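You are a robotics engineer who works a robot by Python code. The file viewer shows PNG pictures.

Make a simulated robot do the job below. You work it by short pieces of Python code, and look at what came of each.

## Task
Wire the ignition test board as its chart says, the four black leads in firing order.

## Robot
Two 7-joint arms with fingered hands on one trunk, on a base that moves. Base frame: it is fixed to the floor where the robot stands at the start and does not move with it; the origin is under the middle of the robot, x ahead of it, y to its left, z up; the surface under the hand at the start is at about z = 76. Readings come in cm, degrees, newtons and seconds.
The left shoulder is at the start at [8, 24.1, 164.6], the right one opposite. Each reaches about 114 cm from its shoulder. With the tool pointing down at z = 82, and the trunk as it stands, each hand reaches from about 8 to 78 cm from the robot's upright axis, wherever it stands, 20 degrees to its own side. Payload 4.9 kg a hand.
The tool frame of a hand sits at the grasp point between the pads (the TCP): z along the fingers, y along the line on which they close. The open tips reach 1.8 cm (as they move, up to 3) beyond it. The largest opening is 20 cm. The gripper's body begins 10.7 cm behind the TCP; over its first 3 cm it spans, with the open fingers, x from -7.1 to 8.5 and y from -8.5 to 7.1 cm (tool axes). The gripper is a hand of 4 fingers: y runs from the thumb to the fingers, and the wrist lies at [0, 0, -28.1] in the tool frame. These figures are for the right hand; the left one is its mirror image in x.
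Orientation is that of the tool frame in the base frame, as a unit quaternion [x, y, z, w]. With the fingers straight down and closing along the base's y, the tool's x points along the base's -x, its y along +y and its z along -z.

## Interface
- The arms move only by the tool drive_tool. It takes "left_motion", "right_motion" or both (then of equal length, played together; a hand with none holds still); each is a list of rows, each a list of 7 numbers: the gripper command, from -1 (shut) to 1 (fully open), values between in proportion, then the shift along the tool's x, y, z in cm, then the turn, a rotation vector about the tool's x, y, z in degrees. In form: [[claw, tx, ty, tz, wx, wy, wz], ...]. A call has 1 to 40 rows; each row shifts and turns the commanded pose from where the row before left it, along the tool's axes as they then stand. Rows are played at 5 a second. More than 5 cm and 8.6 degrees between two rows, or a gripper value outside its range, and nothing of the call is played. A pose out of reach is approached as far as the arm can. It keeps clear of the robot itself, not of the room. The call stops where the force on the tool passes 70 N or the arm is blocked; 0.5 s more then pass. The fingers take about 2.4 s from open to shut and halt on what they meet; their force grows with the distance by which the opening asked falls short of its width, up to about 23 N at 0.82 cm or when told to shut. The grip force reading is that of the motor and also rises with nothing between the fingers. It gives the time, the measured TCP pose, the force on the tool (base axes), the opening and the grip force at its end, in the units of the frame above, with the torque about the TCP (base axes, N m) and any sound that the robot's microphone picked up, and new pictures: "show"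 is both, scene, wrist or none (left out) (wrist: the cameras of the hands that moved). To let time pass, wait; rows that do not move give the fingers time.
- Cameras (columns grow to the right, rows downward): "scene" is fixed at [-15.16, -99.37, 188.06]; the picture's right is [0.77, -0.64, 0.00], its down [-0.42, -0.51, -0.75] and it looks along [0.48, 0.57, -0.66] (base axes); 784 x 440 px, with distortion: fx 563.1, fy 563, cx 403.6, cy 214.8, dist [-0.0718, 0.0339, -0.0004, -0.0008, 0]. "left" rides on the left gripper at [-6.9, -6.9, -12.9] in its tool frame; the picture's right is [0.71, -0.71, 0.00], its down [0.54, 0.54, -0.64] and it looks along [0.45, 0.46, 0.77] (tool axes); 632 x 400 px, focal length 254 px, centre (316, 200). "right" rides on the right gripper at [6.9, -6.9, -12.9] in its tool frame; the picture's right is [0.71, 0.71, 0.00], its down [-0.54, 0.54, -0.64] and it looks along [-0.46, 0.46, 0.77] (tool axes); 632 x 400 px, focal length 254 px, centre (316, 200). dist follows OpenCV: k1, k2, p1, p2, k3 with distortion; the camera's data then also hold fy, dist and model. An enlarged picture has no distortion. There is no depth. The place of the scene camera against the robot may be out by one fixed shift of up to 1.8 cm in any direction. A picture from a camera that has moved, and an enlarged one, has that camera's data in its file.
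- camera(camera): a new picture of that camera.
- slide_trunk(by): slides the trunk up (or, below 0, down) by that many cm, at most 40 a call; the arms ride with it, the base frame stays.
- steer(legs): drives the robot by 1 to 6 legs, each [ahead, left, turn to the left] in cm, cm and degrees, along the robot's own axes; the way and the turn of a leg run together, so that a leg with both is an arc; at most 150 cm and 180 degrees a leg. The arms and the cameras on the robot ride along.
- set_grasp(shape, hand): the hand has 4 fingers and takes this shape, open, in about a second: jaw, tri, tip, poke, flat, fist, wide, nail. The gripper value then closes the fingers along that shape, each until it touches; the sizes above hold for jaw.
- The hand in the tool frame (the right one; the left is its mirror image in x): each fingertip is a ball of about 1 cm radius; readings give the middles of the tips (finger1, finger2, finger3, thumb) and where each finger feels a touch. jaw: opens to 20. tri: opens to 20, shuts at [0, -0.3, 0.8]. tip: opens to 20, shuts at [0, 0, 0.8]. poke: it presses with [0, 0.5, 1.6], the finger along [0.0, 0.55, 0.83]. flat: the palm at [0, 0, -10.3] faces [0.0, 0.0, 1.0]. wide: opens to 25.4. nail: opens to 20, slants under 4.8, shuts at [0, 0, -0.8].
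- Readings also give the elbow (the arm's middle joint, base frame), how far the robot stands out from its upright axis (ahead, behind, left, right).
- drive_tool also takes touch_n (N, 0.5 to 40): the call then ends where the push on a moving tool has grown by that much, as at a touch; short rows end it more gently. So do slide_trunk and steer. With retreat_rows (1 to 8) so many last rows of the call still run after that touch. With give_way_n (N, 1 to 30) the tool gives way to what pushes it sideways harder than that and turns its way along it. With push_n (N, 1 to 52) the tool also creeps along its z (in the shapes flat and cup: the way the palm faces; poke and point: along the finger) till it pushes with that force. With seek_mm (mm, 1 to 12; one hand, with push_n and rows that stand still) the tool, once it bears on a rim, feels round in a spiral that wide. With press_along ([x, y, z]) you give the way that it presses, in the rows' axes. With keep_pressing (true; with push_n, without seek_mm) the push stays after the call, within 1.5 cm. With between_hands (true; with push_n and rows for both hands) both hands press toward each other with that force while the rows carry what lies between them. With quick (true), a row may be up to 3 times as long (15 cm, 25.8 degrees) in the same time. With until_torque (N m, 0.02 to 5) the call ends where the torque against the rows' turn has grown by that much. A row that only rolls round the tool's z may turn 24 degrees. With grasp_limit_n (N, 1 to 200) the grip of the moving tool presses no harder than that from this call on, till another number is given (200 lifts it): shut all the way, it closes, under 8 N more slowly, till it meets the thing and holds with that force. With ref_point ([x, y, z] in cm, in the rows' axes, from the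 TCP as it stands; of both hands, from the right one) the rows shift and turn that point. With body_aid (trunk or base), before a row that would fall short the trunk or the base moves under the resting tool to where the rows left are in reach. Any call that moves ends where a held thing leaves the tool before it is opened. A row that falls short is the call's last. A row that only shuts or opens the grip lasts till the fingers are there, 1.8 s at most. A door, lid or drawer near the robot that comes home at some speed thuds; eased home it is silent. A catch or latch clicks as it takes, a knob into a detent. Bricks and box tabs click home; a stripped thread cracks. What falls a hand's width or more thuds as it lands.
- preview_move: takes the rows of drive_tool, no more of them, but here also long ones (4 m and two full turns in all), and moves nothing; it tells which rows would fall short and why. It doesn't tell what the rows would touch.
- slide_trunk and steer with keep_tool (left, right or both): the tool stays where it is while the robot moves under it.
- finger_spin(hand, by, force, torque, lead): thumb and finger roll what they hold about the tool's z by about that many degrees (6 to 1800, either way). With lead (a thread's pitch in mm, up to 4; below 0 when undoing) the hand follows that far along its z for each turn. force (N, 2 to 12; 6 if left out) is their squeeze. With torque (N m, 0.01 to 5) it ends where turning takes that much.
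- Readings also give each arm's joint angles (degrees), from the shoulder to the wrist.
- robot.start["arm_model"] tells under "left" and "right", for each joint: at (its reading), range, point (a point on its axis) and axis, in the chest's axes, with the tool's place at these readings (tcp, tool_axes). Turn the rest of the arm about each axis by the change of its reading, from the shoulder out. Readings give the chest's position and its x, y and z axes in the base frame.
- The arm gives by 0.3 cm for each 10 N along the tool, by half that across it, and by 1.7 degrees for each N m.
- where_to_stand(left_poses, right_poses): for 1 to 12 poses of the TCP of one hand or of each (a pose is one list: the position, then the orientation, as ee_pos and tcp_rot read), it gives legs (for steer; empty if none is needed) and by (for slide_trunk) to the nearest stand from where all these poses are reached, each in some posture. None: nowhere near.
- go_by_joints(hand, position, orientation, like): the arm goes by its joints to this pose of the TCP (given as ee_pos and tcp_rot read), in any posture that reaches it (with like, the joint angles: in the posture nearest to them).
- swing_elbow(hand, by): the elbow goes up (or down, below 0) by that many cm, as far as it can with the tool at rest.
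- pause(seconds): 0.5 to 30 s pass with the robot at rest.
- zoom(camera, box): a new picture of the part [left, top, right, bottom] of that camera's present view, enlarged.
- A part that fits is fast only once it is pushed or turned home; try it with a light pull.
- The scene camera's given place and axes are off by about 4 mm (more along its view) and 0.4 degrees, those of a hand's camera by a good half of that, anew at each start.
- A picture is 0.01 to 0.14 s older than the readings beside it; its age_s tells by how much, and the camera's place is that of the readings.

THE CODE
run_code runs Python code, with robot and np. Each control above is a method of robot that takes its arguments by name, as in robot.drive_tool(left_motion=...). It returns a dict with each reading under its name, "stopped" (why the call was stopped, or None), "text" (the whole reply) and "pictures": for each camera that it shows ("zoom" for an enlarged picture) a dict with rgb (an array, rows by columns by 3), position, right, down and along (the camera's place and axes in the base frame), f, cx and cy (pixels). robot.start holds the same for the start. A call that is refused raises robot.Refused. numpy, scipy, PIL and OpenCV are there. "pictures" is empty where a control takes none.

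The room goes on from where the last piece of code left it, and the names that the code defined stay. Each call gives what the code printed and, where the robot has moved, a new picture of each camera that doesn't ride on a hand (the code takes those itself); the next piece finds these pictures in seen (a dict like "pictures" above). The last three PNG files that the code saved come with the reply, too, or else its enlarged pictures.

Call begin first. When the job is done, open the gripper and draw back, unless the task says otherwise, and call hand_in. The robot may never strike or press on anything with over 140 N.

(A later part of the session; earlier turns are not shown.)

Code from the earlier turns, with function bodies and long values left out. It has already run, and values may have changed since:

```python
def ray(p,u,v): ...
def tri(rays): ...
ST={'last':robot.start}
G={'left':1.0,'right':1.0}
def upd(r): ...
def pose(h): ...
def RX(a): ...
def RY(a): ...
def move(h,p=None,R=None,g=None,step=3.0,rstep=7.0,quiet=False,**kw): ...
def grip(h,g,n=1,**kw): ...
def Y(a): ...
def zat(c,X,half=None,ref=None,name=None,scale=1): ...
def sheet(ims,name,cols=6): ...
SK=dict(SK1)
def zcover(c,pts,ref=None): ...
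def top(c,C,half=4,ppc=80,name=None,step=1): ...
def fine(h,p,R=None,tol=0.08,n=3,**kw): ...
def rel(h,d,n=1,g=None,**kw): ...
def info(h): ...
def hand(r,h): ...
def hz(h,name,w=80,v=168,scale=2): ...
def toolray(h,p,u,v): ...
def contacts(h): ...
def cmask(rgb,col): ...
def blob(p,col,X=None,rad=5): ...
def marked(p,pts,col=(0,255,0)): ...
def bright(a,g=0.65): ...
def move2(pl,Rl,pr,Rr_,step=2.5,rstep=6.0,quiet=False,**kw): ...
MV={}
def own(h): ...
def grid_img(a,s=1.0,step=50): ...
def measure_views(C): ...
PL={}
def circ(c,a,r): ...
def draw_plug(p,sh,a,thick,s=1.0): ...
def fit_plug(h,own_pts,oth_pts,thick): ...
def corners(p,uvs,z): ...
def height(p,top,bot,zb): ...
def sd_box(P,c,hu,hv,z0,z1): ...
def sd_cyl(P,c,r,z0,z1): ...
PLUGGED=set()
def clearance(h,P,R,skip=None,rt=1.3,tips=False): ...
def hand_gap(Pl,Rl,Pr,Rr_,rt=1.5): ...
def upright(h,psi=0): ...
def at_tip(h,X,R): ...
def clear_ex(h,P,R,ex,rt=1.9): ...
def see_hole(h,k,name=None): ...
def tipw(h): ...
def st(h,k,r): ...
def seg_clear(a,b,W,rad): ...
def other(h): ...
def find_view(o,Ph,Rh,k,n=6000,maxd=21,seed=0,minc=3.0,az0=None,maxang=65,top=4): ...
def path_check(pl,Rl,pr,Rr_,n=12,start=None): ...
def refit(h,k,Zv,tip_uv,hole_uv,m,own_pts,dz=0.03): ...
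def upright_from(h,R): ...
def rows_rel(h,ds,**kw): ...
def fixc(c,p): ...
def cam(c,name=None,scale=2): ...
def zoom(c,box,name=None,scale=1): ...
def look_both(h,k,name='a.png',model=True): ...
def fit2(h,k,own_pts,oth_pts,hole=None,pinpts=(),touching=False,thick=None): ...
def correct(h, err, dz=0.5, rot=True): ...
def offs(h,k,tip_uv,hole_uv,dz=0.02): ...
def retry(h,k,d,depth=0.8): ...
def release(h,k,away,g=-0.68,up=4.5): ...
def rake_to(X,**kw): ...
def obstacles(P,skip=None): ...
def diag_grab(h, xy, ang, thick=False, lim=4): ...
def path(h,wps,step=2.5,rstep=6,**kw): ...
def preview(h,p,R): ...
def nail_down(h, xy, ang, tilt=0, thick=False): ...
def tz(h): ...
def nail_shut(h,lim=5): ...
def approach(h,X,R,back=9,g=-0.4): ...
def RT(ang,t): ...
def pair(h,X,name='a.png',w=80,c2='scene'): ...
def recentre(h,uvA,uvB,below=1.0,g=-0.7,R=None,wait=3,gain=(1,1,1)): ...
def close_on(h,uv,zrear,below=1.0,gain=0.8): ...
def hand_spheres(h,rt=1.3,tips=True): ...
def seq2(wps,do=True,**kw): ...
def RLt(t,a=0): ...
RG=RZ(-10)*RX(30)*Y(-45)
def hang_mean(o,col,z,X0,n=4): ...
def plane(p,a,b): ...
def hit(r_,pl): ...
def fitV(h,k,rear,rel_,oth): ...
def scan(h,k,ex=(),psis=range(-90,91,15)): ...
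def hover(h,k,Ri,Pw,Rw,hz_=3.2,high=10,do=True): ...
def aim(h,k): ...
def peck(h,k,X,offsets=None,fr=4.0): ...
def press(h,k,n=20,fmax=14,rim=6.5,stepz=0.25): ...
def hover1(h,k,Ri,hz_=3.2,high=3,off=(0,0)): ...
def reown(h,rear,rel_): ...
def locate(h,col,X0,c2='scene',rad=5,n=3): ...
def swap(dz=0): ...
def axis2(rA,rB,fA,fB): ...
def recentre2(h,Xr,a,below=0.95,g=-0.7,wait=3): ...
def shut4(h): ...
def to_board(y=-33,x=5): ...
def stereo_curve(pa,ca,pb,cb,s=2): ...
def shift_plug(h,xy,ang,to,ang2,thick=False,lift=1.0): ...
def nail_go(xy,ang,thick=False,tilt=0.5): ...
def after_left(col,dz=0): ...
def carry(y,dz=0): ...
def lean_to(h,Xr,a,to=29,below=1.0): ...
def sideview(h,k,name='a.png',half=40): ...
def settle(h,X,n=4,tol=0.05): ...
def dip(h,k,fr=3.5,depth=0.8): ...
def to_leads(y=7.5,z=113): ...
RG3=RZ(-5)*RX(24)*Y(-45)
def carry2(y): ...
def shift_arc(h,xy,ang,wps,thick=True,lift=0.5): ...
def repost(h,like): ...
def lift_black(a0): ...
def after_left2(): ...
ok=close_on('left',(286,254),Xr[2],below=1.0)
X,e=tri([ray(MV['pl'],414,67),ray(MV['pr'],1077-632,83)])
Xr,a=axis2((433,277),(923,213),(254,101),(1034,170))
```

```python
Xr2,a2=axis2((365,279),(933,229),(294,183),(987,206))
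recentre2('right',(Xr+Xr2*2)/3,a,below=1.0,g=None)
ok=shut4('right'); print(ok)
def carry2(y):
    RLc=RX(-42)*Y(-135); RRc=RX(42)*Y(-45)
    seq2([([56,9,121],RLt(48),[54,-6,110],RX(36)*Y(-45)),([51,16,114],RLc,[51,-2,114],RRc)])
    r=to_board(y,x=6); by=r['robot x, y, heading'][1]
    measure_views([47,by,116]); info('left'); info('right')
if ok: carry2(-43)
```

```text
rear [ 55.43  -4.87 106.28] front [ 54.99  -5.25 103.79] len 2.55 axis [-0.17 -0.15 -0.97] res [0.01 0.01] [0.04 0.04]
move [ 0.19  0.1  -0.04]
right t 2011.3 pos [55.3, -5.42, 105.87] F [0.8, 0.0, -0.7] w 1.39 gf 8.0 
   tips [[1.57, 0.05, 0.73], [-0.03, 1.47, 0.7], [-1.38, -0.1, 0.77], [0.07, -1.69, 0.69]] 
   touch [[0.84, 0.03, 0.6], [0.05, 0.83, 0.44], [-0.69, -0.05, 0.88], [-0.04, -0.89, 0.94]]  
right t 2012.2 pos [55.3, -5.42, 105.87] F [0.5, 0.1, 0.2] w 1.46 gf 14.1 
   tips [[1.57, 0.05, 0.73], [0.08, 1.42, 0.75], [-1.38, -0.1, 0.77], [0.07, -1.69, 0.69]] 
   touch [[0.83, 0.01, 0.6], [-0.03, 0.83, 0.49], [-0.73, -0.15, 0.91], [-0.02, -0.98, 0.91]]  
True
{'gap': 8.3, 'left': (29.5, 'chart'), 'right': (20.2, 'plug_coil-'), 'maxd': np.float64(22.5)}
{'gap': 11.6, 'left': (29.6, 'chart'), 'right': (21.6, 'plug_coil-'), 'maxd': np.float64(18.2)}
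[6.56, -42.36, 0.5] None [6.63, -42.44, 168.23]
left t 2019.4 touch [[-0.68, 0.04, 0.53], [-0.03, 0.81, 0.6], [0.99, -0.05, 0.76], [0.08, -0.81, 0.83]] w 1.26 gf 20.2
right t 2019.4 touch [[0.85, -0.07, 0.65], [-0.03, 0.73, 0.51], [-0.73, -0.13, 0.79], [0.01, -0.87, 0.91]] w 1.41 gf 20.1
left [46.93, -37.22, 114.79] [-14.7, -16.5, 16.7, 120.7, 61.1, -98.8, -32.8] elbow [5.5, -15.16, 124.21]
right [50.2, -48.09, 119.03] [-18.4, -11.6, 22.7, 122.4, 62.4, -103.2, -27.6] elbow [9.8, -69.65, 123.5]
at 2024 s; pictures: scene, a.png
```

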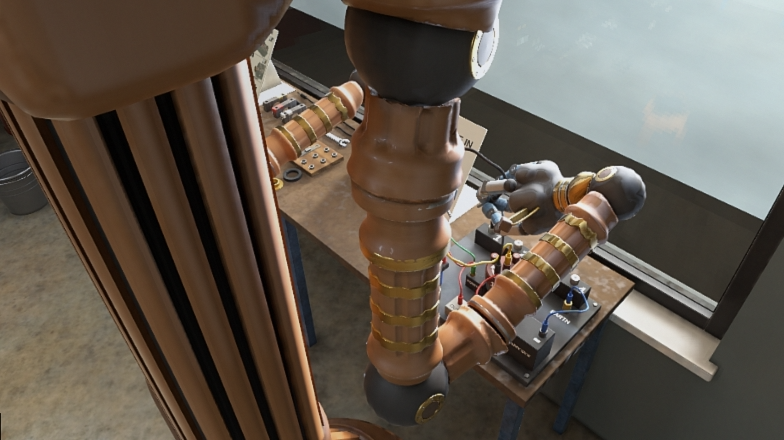

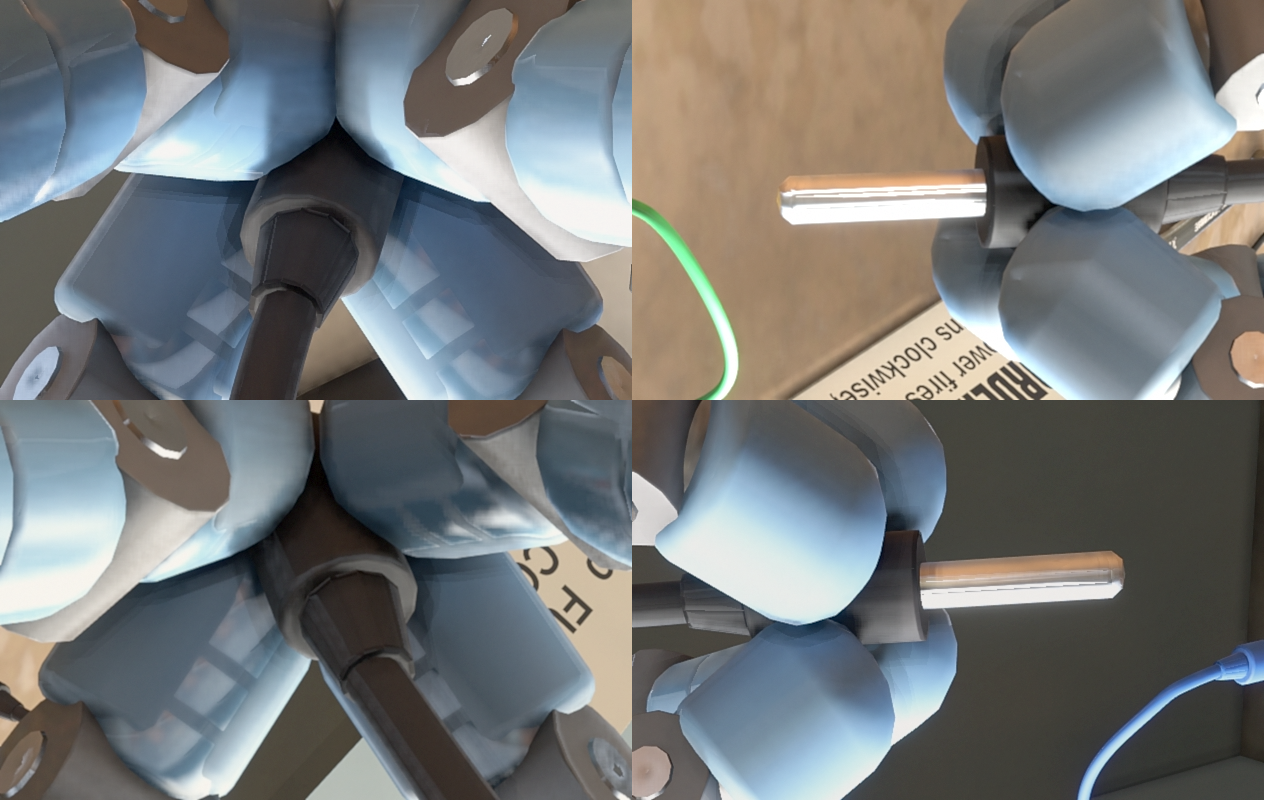

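```python
fitV('left','d3',(308,245),(286,309),dict(tip=(779,200),sh=(984,193),rel=(1228,184)))
fitV('right','c3',(351,608),(379,678),dict(tip=(1126,574),sh=(921,585),rel=(683,600)))
print(PL, PLUGGED)
scan('left','d3',psis=range(-100,101,10)); scan('right','d3',psis=range(-100,101,10)); scan('right','c3'); scan('left','c3')
```

```text
left sh [ 0.22 -0.14  1.98] tilt in hand 9.9 world axis [0.02 0.71 0.7 ] tip-hole [-17.05  -0.82  22.78] dq [-0.02 -0.08  0.03] dh [-0.01 -0.03  0.01] maxres 2.4 finger clr [ 0.25  0.33  0.02 -0.04]
right sh [-0.03 -0.32  2.3 ] tilt in hand 12.3 world axis [ 0.09 -0.69  0.72] tip-hole [-29.15   3.3   26.07] dq [0.03 0.03 0.1 ] dh [0.02 0.01 0.04] maxres 3.2 finger clr [0.58 0.72 0.34 0.19]
{'left': {'sh': array([ 0.22, -0.14,  1.98]), 'a': array([-0.11,  0.13, -0.99]), 'tip': array([ 0.53, -0.53,  4.79]), 'thick': True}, 'right': {'sh': array([-0.03, -0.32,  2.3 ]), 'a': array([ 0.08,  0.2 , -0.98]), 'tip': array([-0.25, -0.89,  5.09]), 'thick': True}} {'points', 'bat-', 'coilT', 'd1', 'earth', 'fout', 'coil+', 'c1', 'fin', 'bat+', 'dC', 'coil-'}
-100 plug_d1 -0.2 plug_dC 0.2 | -90 plug_d1 -0.4 plug_dC 0.7 | -80 plug_d1 -0.2 plug_dC 0.4 | -70 plug_dC -0.0 plug_d1 0.4 | -60 plug_dC -0.6 plug_d1 1.1 | -50 plug_dC -1.2 dC 1.3 | -40 plug_dC -1.2 dC 1.3 | -30 plug_dC -0.7 dC 1.3 | -20 plug_dC -0.2 plug_d1 1.1 | -10 plug_dC 0.2 plug_d1 0.4 | 0 plug_d1 -0.3 plug_dC 0.6 | 10 plug_d1 -0.6 plug_dC 0.7 | 20 plug_d1 -0.4 plug_dC 0.2 | 30 plug_dC -0.2 plug_d1 0.2 | 40 plug_dC -0.6 plug_d1 0.9 | 50 plug_dC -1.2 dC 1.2 | 60 plug_dC -1.3 plug_d1 1.2 | 70 plug_dC -0.7 plug_d1 0.6 | 80 plug_dC -0.2 plug_d1 -0.1 | 90 plug_d1 -0.9 plug_dC 0.3 | 100 plug_d1 -1.3 plug_dC 0.5 | 
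-100 plug_dC -0.1 plug_d1 0.3 | -90 plug_d1 -0.5 plug_dC 0.4 | -80 plug_d1 -1.3 plug_dC 0.7 | -70 plug_d1 -0.9 plug_dC 0.2 | -60 plug_dC -0.3 plug_d1 -0.0 | -50 plug_dC -0.9 plug_d1 0.9 | -40 plug_dC -1.1 dC 1.1 | -30 plug_dC -1.3 plug_d1 0.8 | -20 plug_dC -0.8 plug_d1 0.2 | -10 plug_d1 -0.7 plug_dC -0.3 | 0 plug_d1 -1.5 plug_dC 0.3 | 10 plug_d1 -0.8 plug_dC 0.3 | 20 plug_dC -0.3 plug_d1 0.1 | 30 plug_dC -0.9 plug_d1 0.7 | 40 plug_dC -1.3 dC 0.8 | 50 plug_dC -1.3 dC 0.8 | 60 plug_dC -1.0 plug_d1 0.7 | 70 plug_dC -0.4 plug_d1 -0.0 | 80 plug_d1 -0.5 plug_dC 0.2 | 90 plug_d1 -0.5 plug_dC 0.7 | 100 plug_d1 -0.0 plug_dC 0.3 | 
-90 d4 1.1 dist 2.3 | -75 d4 0.5 dist 1.8 | -60 d4 1.0 dist 1.8 | -45 dist 2.1 d2 2.2 | -30 bar 2.7 dist 2.9 | -15 bar 2.7 d4 3.1 | 0 d4 2.5 bar 2.6 | 15 d4 2.4 bar 2.6 | 30 bar 2.6 d4 2.9 | 45 bar 2.6 c4 3.5 | 60 bar 2.6 c4 3.7 | 75 bar 2.6 c4 4.3 | 90 bar 2.7 d4 3.7 | 
-90 bar 2.5 d4 3.2 | -75 d4 2.5 bar 2.5 | -60 d4 2.3 bar 2.5 | -45 bar 2.5 d4 2.7 | -30 bar 2.5 dist 3.4 | -15 bar 2.5 d4 3.3 | 0 d4 1.8 bar 2.5 | 15 d4 0.8 dist 2.1 | 30 d4 0.8 dist 1.9 | 45 d4 1.8 dist 2.0 | 60 bar 2.5 dist 2.6 | 75 d4 2.5 bar 2.5 | 90 d4 1.4 bar 2.5 |
at 2024 s; pictures: none, as the robot has not moved
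```

```python
move2([66,-31,111],RX(-30)*Y(-135),[68,-52,111],RX(30)*Y(-45),quiet=True)
pl=zat('left',[66,-40,92],half=150,name='a.png',scale=1.6); pr=zat('right',[66,-40,92],half=150,name='b.png',scale=1.6)
```

```text
at 2027 s; pictures: scene, a.png, b.png
```

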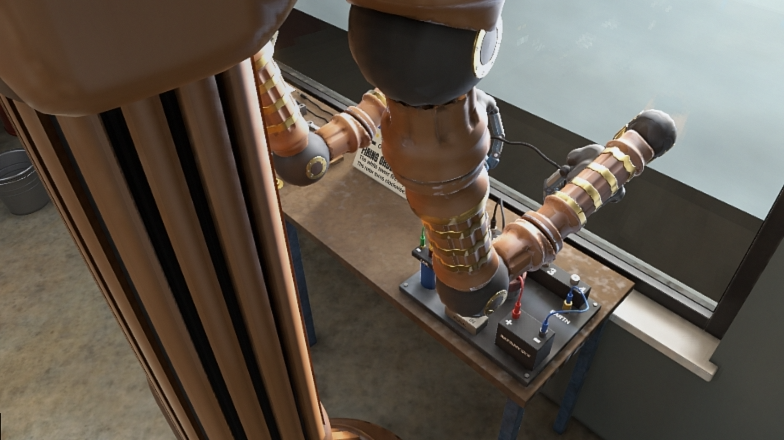

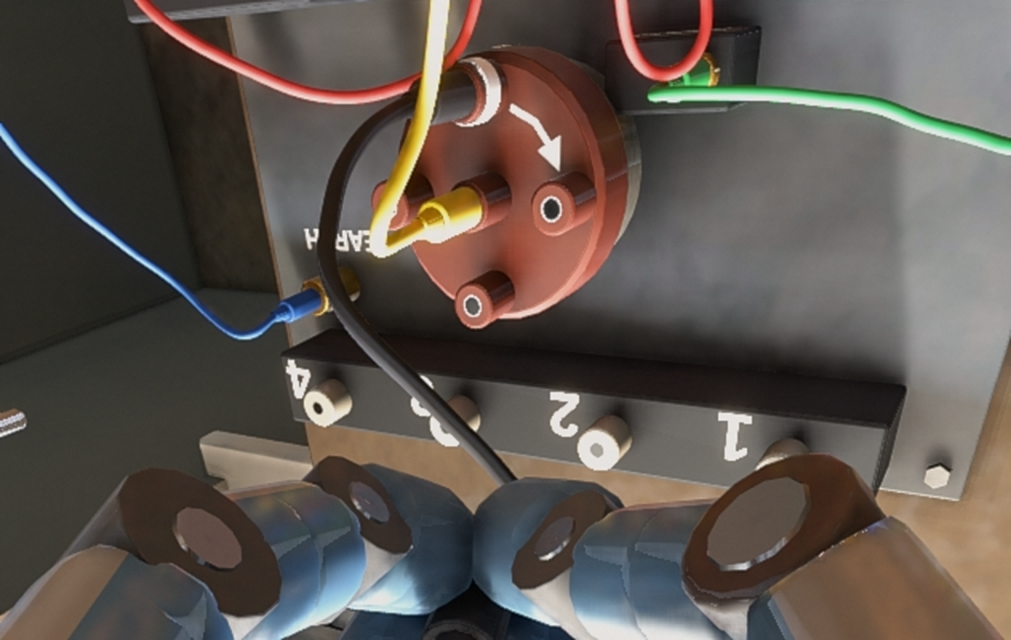

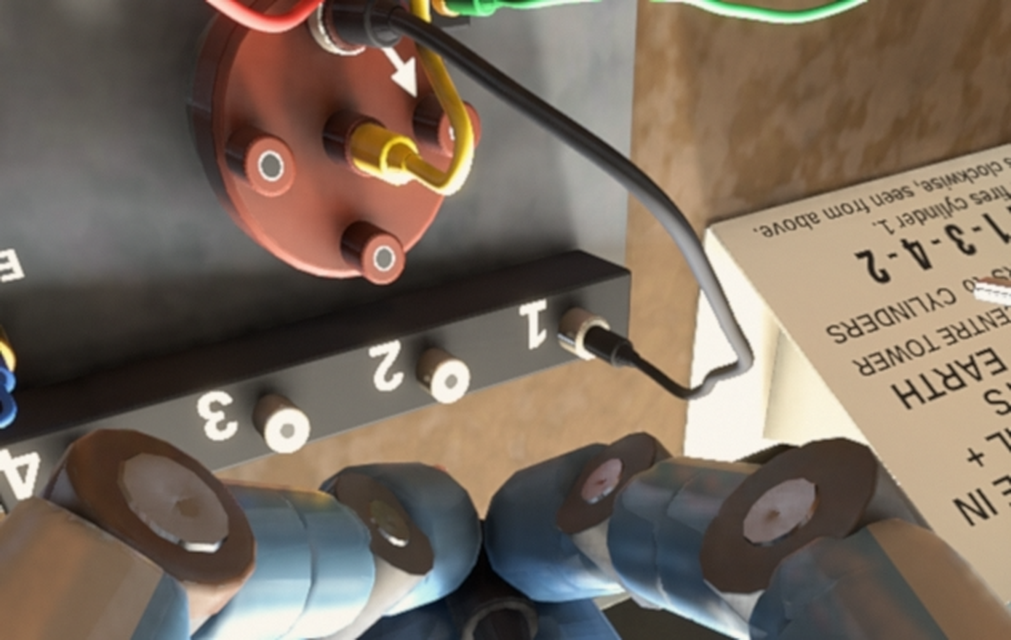

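```python
c=stereo_curve(pr,[(450,48),(520,95),(600,150),(660,205),(700,265),(725,320),(745,362)],pl,[(420,98),(385,115),(352,150),(332,200),(327,255),(340,300),(375,345),(430,400),(510,478)],s=1.6)
print(); c=stereo_curve(pr,[(420,20),(432,70),(458,120),(462,165),(447,188)],pl,[(440,0),(435,60),(422,120),(400,175),(382,220),(380,250)],s=1.6)
```

```text
[ 60.98 -43.81  94.93] 0.01
[ 61.91 -43.12  97.69] 0.01
[ 62.98 -41.96 100.  ] 0.01
[ 64.25 -40.7  101.29] 0.02
[ 66.07 -38.73 101.15] 0.0
[ 68.2  -36.56 100.44] 0.0
[ 69.4  -35.47 100.47] 0.38

[ 60.49 -43.33  92.14] 0.02
[ 61.67 -43.42  93.03] 0.01
[ 62.82 -43.31  94.45] 0.01
[ 63.93 -43.5   95.01] 0.01
[ 64.61 -43.85  94.65] 0.01
at 2027 s; pictures: none, as the robot has not moved
```

```python
Ri=upright('left',-10); Rw=RX(38)*Y(-45)
W=[(at_tip('left',[69,-43.5,105],Ri),Ri,[69,-60,112],Rw),
   (at_tip('left',[69,-43.3,94.5],Ri),Ri,[68,-60,105],Rw),
   (at_tip('left',[66,-39.5,92.5],Ri),Ri,[66.5,-58,104],Rw),
   (at_tip('left',SK['d3']+[0,0,2.5],Ri),Ri,[65.5,-58,103],Rw)]
seq2(W,do=False)
r=move2(*W[0],quiet=True,step=1.8)
for w in W[1:]:
    r=move2(*w,quiet=True,step=0.8,touch_n=6); print(r['stopped'],r['left_wrist_force'])
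    if r['stopped']: break
X,s=aim('left','d3'); tz('left'); tz('right')
zat('right',SK['d3']+[0,0,2],half=70,name='b.png')
```

```text
{'gap': 9.3, 'left': (14.3, 'plug_dC'), 'right': (17.4, 'plug_dC'), 'maxd': np.float64(20.4)}
{'gap': 9.3, 'left': (4.7, 'plug_dC'), 'right': (14.2, 'plug_bat-'), 'maxd': np.float64(17.7)}
{'gap': 9.7, 'left': (3.0, 'plug_dC'), 'right': (12.4, 'plug_bat-'), 'maxd': np.float64(19.8)}
{'gap': 10.5, 'left': (1.7, 'plug_dC'), 'right': (11.1, 'plug_bat-'), 'maxd': np.float64(19.7)}
None [0.0, 1.2, 0.2]
None [-0.8, -0.2, 0.2]
None [0.7, -0.2, 0.6]
hole d3 [ 63.97 -39.89  88.68] off [0.02 0.05 0.  ] score 34 tip [ 64.04 -39.99  91.13]
left t 2038.5 touch [[-0.59, -0.05, 0.56], [0.11, 0.72, 0.61], [1.0, -0.02, 0.79], [0.06, -0.83, 0.86]] w 1.31 gf 19.9
right t 2038.5 touch [[0.77, -0.03, 0.61], [-0.04, 0.82, 0.49], [-0.71, -0.11, 0.83], [0.05, -0.79, 0.8]] w 1.42 gf 19.9
at 2039 s; pictures: scene, a.png, b.png
```

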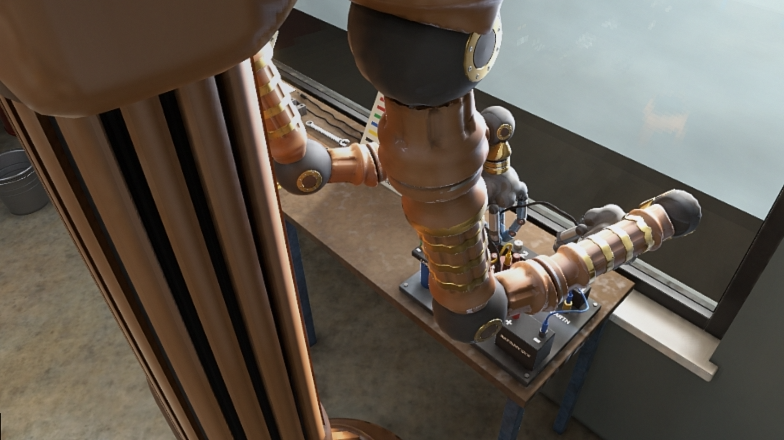

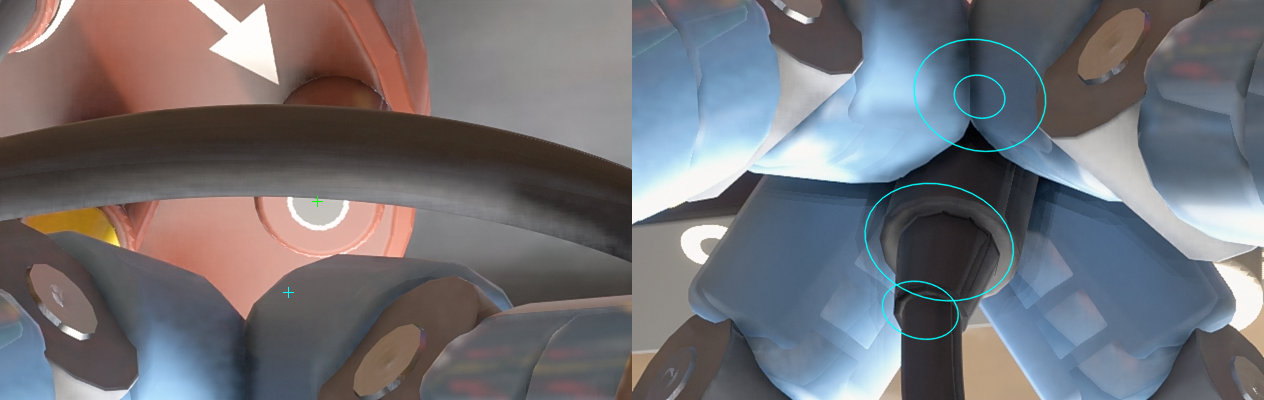

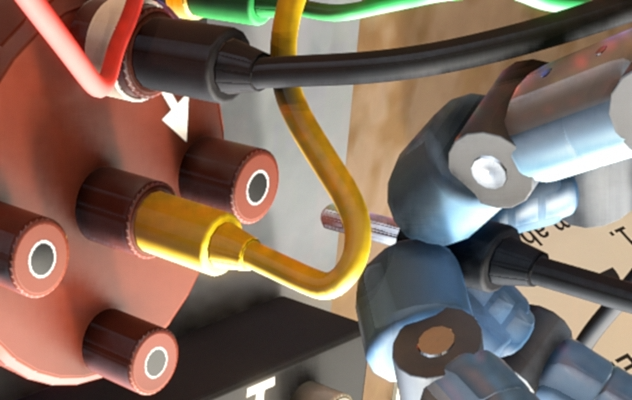

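```python
X=SK['d3']+[0.02,0.05,0]
d=X+[-0.05,0,0.6]-tipw('left'); rel('left',d,5,touch_n=6); grip('left',-1,3)
m=look_both('left','d3'); print(tipw('left')-X, ST['last']['left_wrist_force']); tz('left')
```

```text
[0.14 0.05 0.51] [0.0, 0.9, -0.5]
left t 2040.7 touch [[-0.62, -0.11, 0.58], [0.13, 0.67, 0.59], [0.97, -0.01, 0.77], [0.12, -0.81, 0.84]] w 1.31 gf 20.3
at 2041 s; pictures: scene, a.png
```

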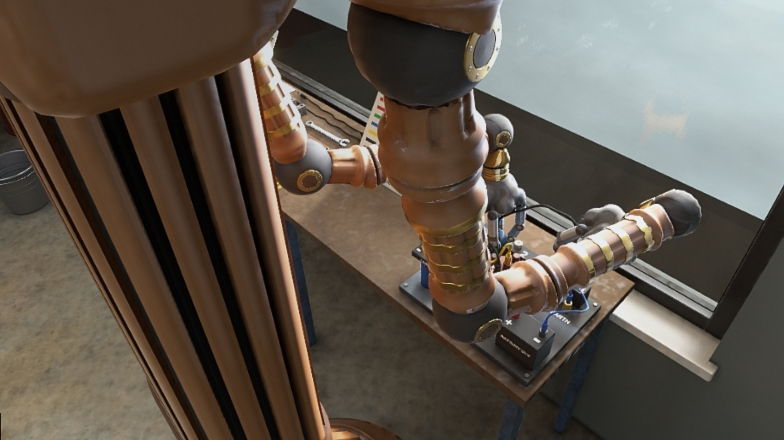

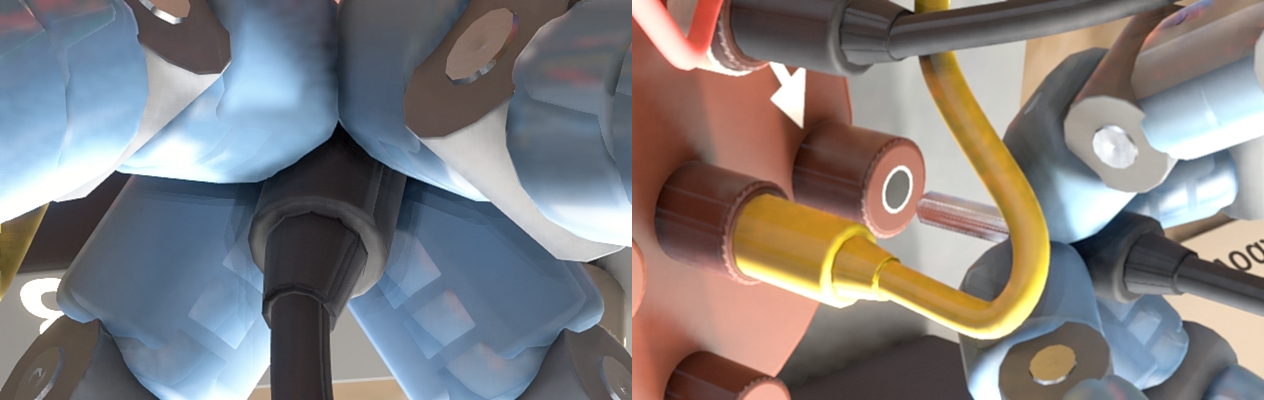

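```python
err=fit2('left','d3',dict(rear=(317,248),rel=(299,314)),dict(tip=(288,206),rear=(506,260),rel=(551,274)),hole=(266,189),pinpts=[(368,225)])
correct('left',err+[0.08,-0.05,0],dz=0.25); grip('left',-1,4)
m=look_both('left','d3'); print(tipw('left')-SK['d3'])
```

```text
left sh [ 0.37 -0.22  1.95] tilt in hand 10.8 world axis [-0.01 -0.01  1.  ] tip-hole [0.26 0.25 0.43] dq [ 0.05 -0.01 -0.1 ] dh [-0.01 -0.04 -0.09] maxres 1.0 finger clr [ 0.44  0.33 -0.01 -0.05]
[-0.14 -0.03  0.38]
at 2042 s; pictures: scene, a.png
```

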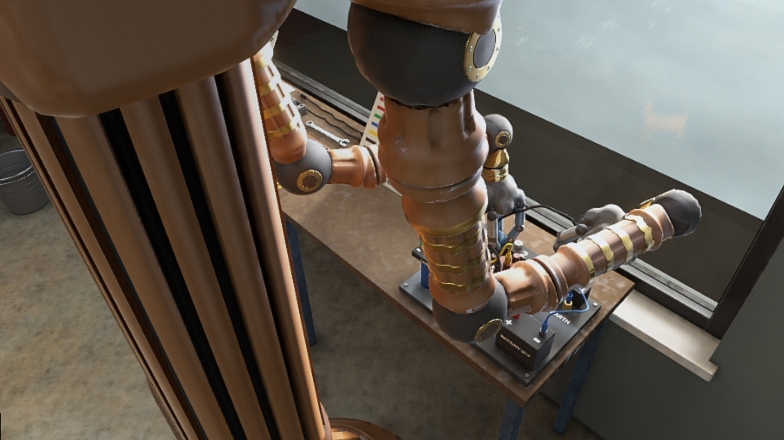

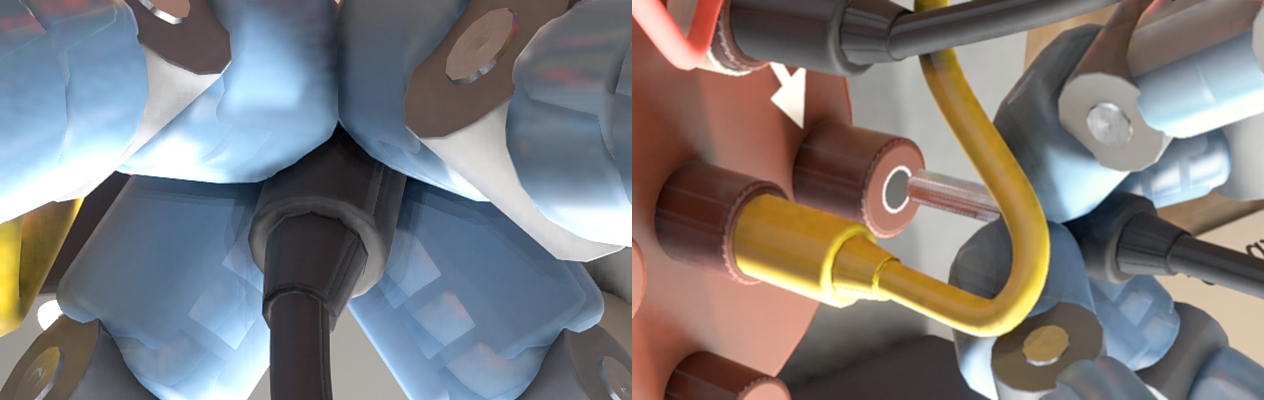

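```python
rel('left',[0.1,0.02,0.0],1); grip('left',-1,3)
ok=dip('left','d3')
if ok: ok=press('left','d3',n=24,stepz=0.3)
print(ok); m=look_both('left','d3')
```

```text
dip [-0.07  0.07 -0.74] F [0.7, 2.8, 2.1]
-1.15:3 | -1.23:7 | -1.56:6 | -1.83:7 | -1.96:10 | -2.02:17 | -2.57:14 | -2.72:14 | -3.15:14 heard: snap F [0.5, 4.9, 14.3] 
True
at 2060 s; pictures: scene, a.png
```

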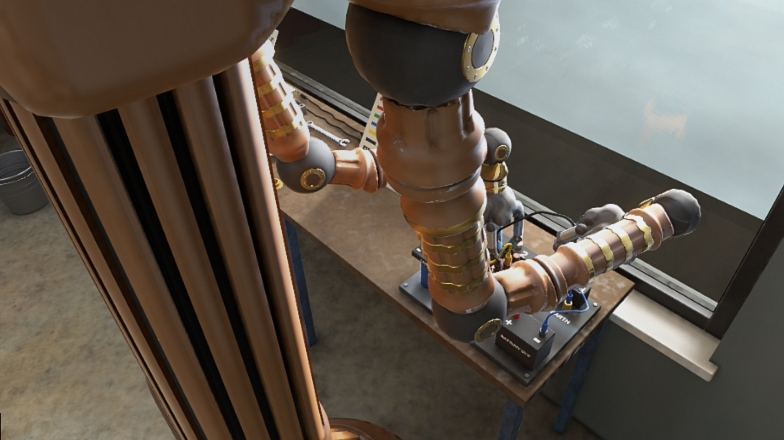

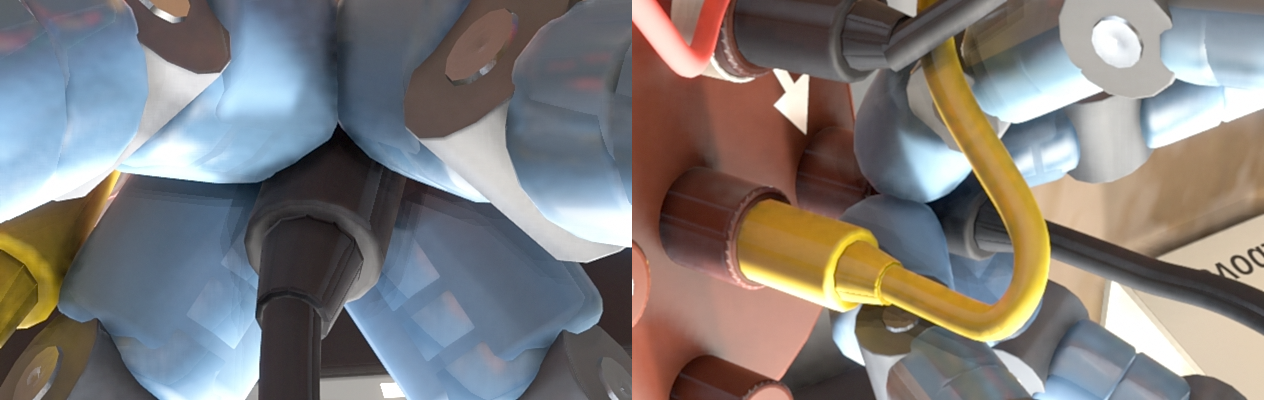

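```python
r=release('left','d3',[0,2,18],g=-0.73,up=6)
zat('right',SK['dC']+[0,0,3],half=90,name='a.png',scale=1.5)
```

```text
left t 2063.8 pos [63.88, -39.89, 90.4] F [1.9, 0.6, -0.3] w 2.49 gf 0.5 
   tips [[-1.85, 0.01, 0.67], [0.01, 2.2, 0.91], [2.08, -0.06, 0.85], [-0.07, -2.18, 0.86]] 
   touch None  
STOP stopped in row 6 (left hand): the force on the tool changed by as much as was asked; the commanded pose now lies on the row's line, as far along as the tool got
at 2067 s; pictures: scene, a.png
```

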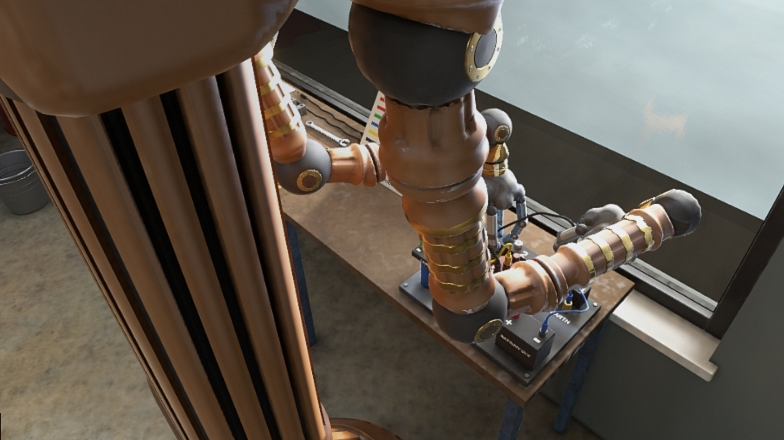

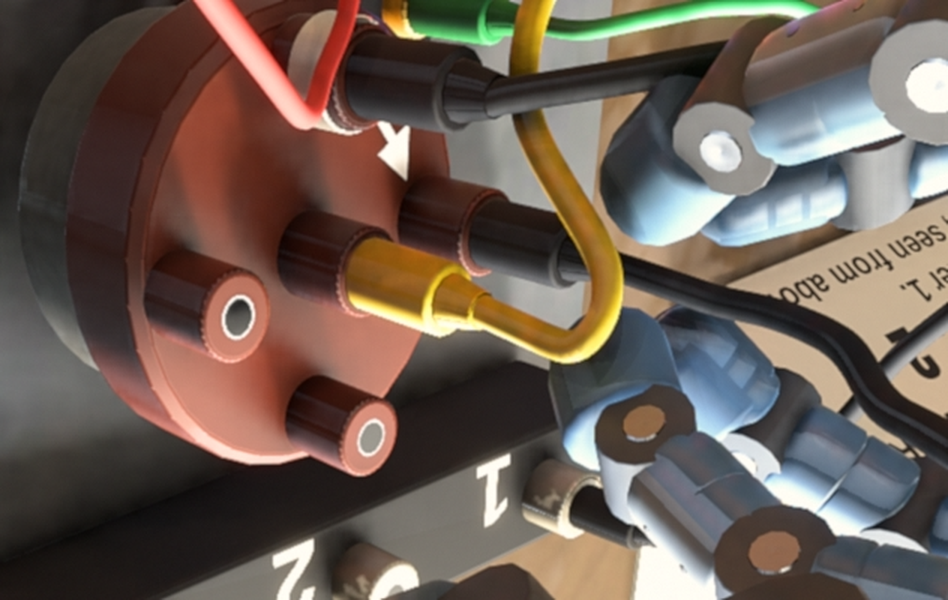

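```python
r=grip('left',G['left'],4); hand(r,'left'); hand(r,'right')
cam('left','a.png',2); cam('right','b.png',2)
```

```text
left t 2068.1 pos [63.92, -39.68, 95.12] F [5.5, -2.5, -4.2] w 2.62 gf 0.1 
   tips [[-2.33, 0.01, 0.81], [-0.02, 2.27, 0.91], [2.3, 0.03, 0.74], [-0.05, -2.45, 0.76]] 
   touch None  
right t 2068.1 pos [65.6, -58.22, 102.87] F [0.2, 0.3, 1.2] w 1.35 gf 20.0 
   tips [[1.43, -0.02, 0.72], [0.08, 1.42, 0.75], [-1.4, 0.02, 0.67], [-0.01, -1.49, 0.6]] 
   touch [[0.78, 0.01, 0.56], [0.04, 0.84, 0.66], [-0.71, 0.0, 0.84], [0.0, -0.79, 0.82]]
at 2068 s; pictures: scene, a.png, b.png
```

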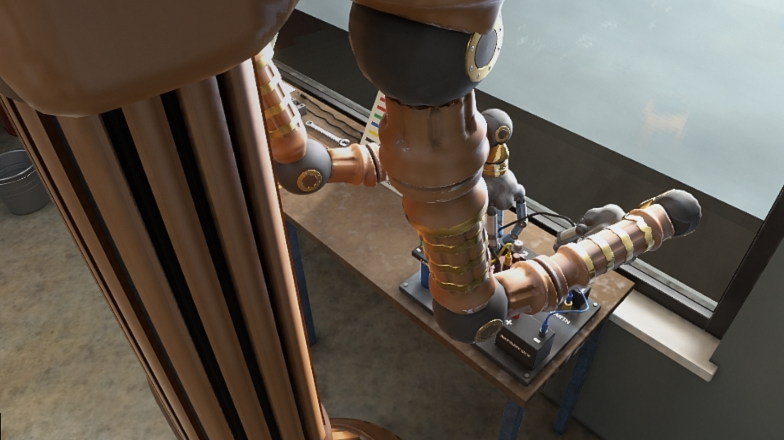

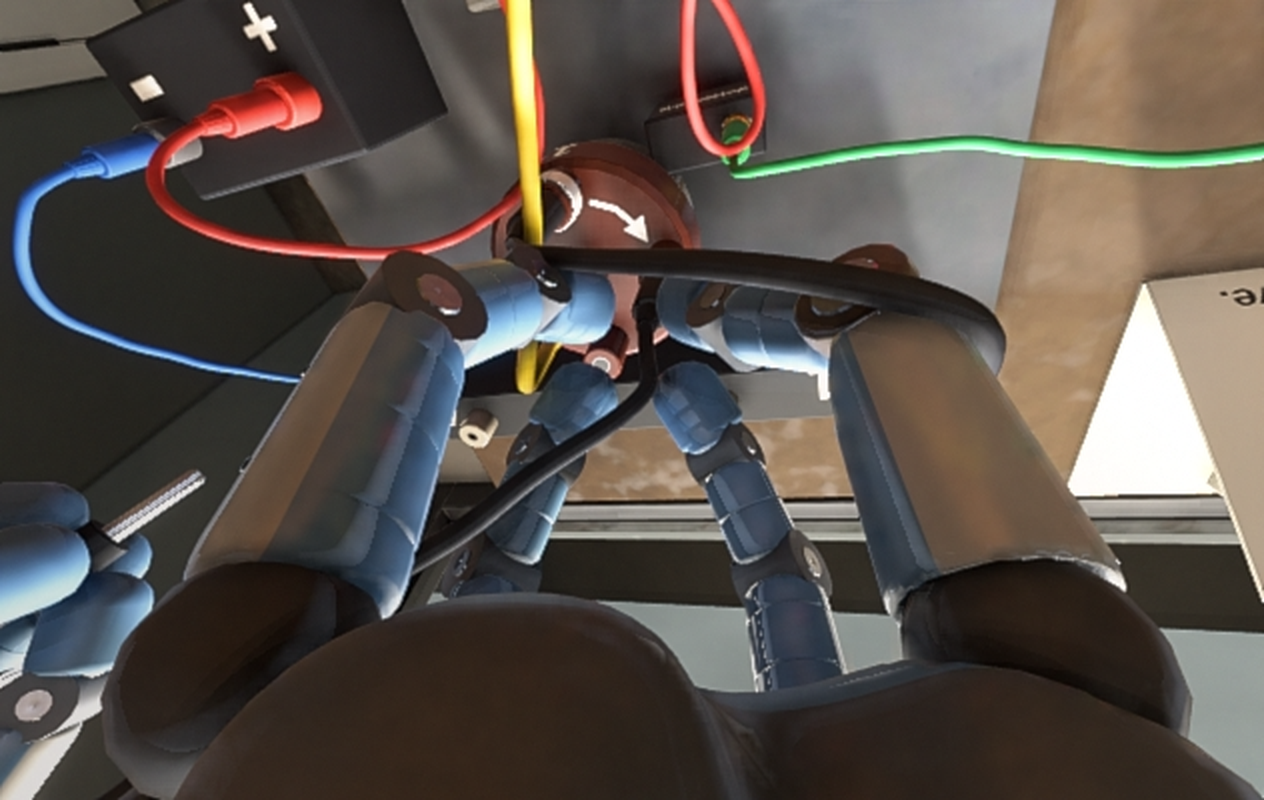

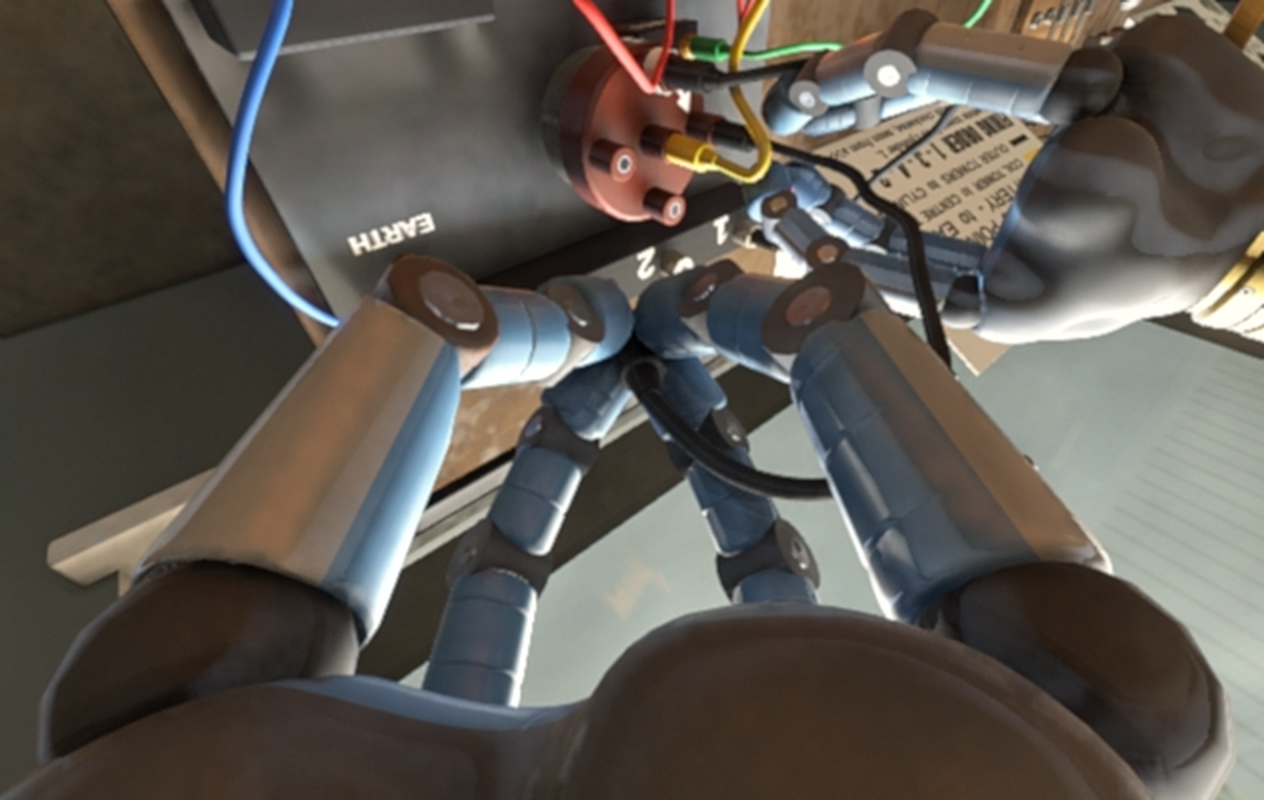

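```python
r=rel('left',[2.6,-1.2,0.3],6); grip('left',G['left'],2); hand(ST['last'],'left')
r=rel('left',[0.8,0,4],8,touch_n=4); print(r['stopped']); grip('left',G['left'],2); hand(ST['last'],'left')
cam('left','a.png',1.5)
```

```text
left t 2070.7 pos [66.53, -40.64, 95.39] F [-1.2, 0.8, -0.5] w 2.67 gf 0.1 
   tips [[-2.33, 0.01, 0.81], [-0.02, 2.27, 0.91], [2.3, 0.03, 0.74], [0.03, -2.28, 0.79]] 
   touch None  
None
left t 2073.7 pos [67.25, -40.63, 99.38] F [0.4, 0.4, -0.5] w 2.64 gf 0.1 
   tips [[-2.27, 0.02, 0.83], [-0.02, 2.27, 0.91], [2.3, 0.03, 0.74], [0.03, -2.28, 0.79]] 
   touch None
at 2074 s; pictures: scene, a.png
```

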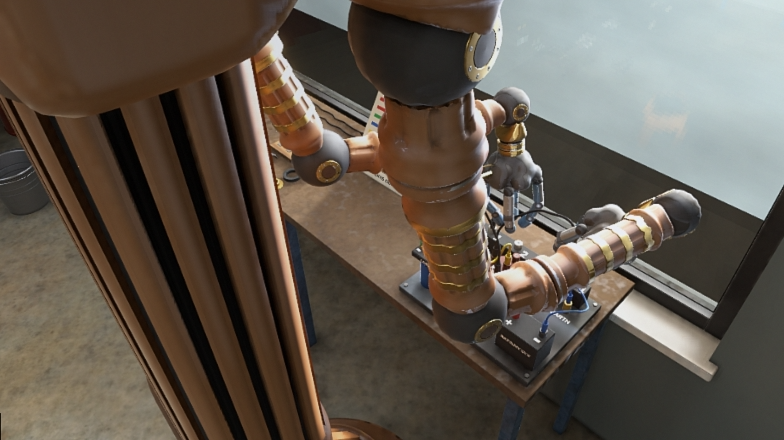

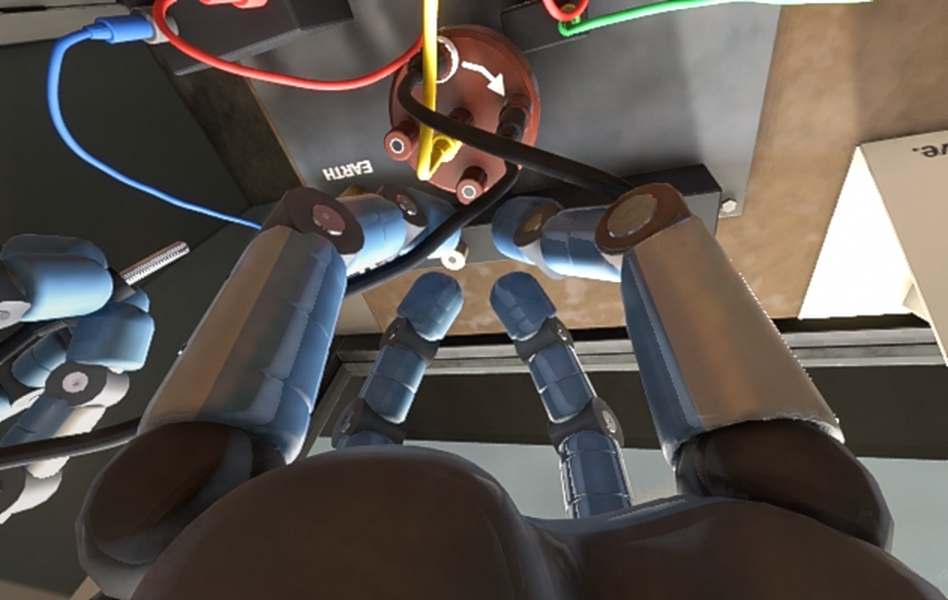

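```python
grip('left',-0.35,5); r=rel('left',[-1.0,1.0,1.0],3,touch_n=4)
r=rel('left',[0,2,8],10,touch_n=4); print(r['stopped']); hand(r,'left'); PLUGGED.add('d3')
cam('left','a.png',1.5); zat('right',SK['dC']+[0,0,3],half=90,name='b.png')
```

```text
None
left t 2080.8 pos [66.12, -37.76, 108.37] F [0.6, 0.5, -0.3] w 6.48 gf 0.0 
   tips [[-4.17, -0.07, 0.79], [0.0, 4.21, 0.78], [4.26, 0.02, 0.75], [-0.02, -4.25, 0.75]] 
   touch None
at 2081 s; pictures: scene, a.png, b.png
```

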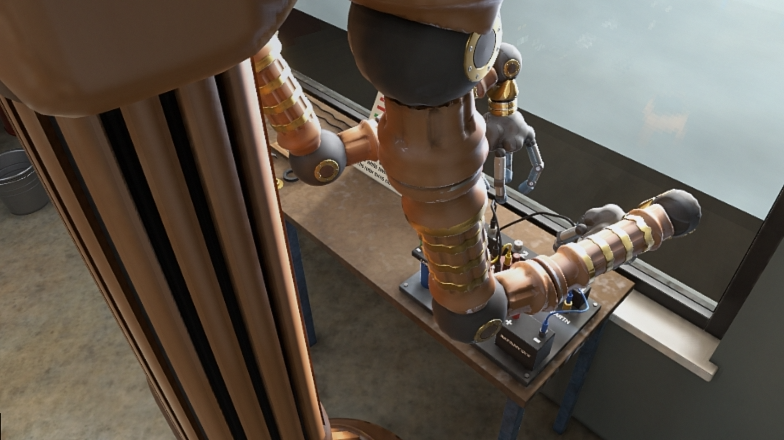

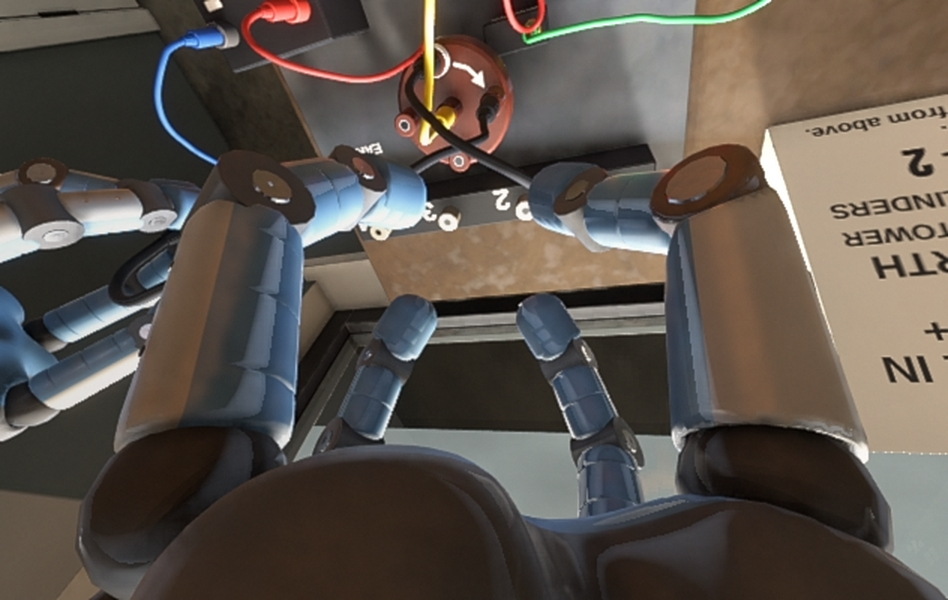

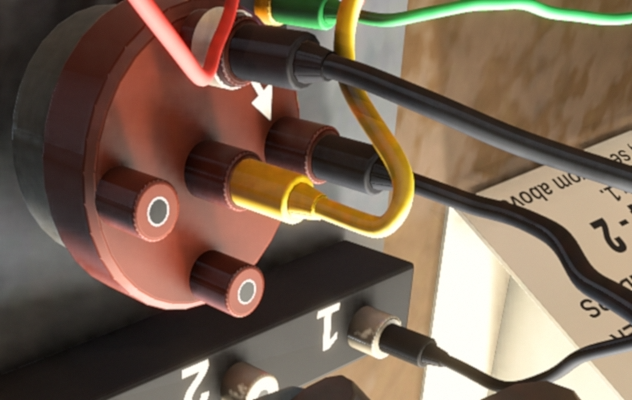

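```python
G['left']=-0.6
path('left',[([70,-31,109],RX(-25)*Y(-135)),([77,-28,106],RX(-34)*Y(-135))],step=2)
Ri=upright('right',10)
w1=at_tip('right',[75,-52,97],Ri)
print(path_check(None,None,w1,Ri)); path('right',[(w1,Ri)],step=1.5)
hover1('right','c3',Ri,hz_=2.5,high=4)
X,s=aim('right','c3'); tz('right'); info('left'); info('right')
d=X+[-0.05,0,0.6]-tipw('right')
if np.linalg.norm(X-SK['c3'])<0.4:
    rel('right',d,5,touch_n=6); grip('right',-1,4)
    m=look_both('right','c3','b.png'); print(tipw('right')-X, ST['last']['right_wrist_force'])
```

```text
{'gap': 17.0, 'left': (9.8, 'chart'), 'right': (11.5, 'plug_bat-'), 'maxd': np.float64(31.9)}
{'gap': 12.6, 'left': (9.7, 'chart'), 'right': (8.4, 'plug_dC'), 'maxd': np.float64(24.6)}
hole c3 [ 75.88 -47.22  84.9 ] off [ 0.05 -0.06  0.  ] score 78 tip [ 75.9  -47.25  87.42]
right t 2088.8 touch [[0.83, -0.06, 0.62], [0.01, 0.73, 0.6], [-0.68, -0.01, 0.8], [0.07, -0.79, 0.8]] w 1.34 gf 20.4
left [77.29, -27.73, 105.99] [-6.8, 24.1, 17.7, 73.4, 26.8, -101.3, -50.5] elbow [35.98, -19.4, 128.99]
right [75.93, -47.44, 92.59] [-18.9, 21.8, 10.5, 63.1, 7.4, -79.4, -46.9] elbow [34.06, -60.36, 128.25]
[-0.13  0.01  0.43] [0.0, -0.6, 0.4]
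at 2091 s; pictures: scene, a.png, b.png
```

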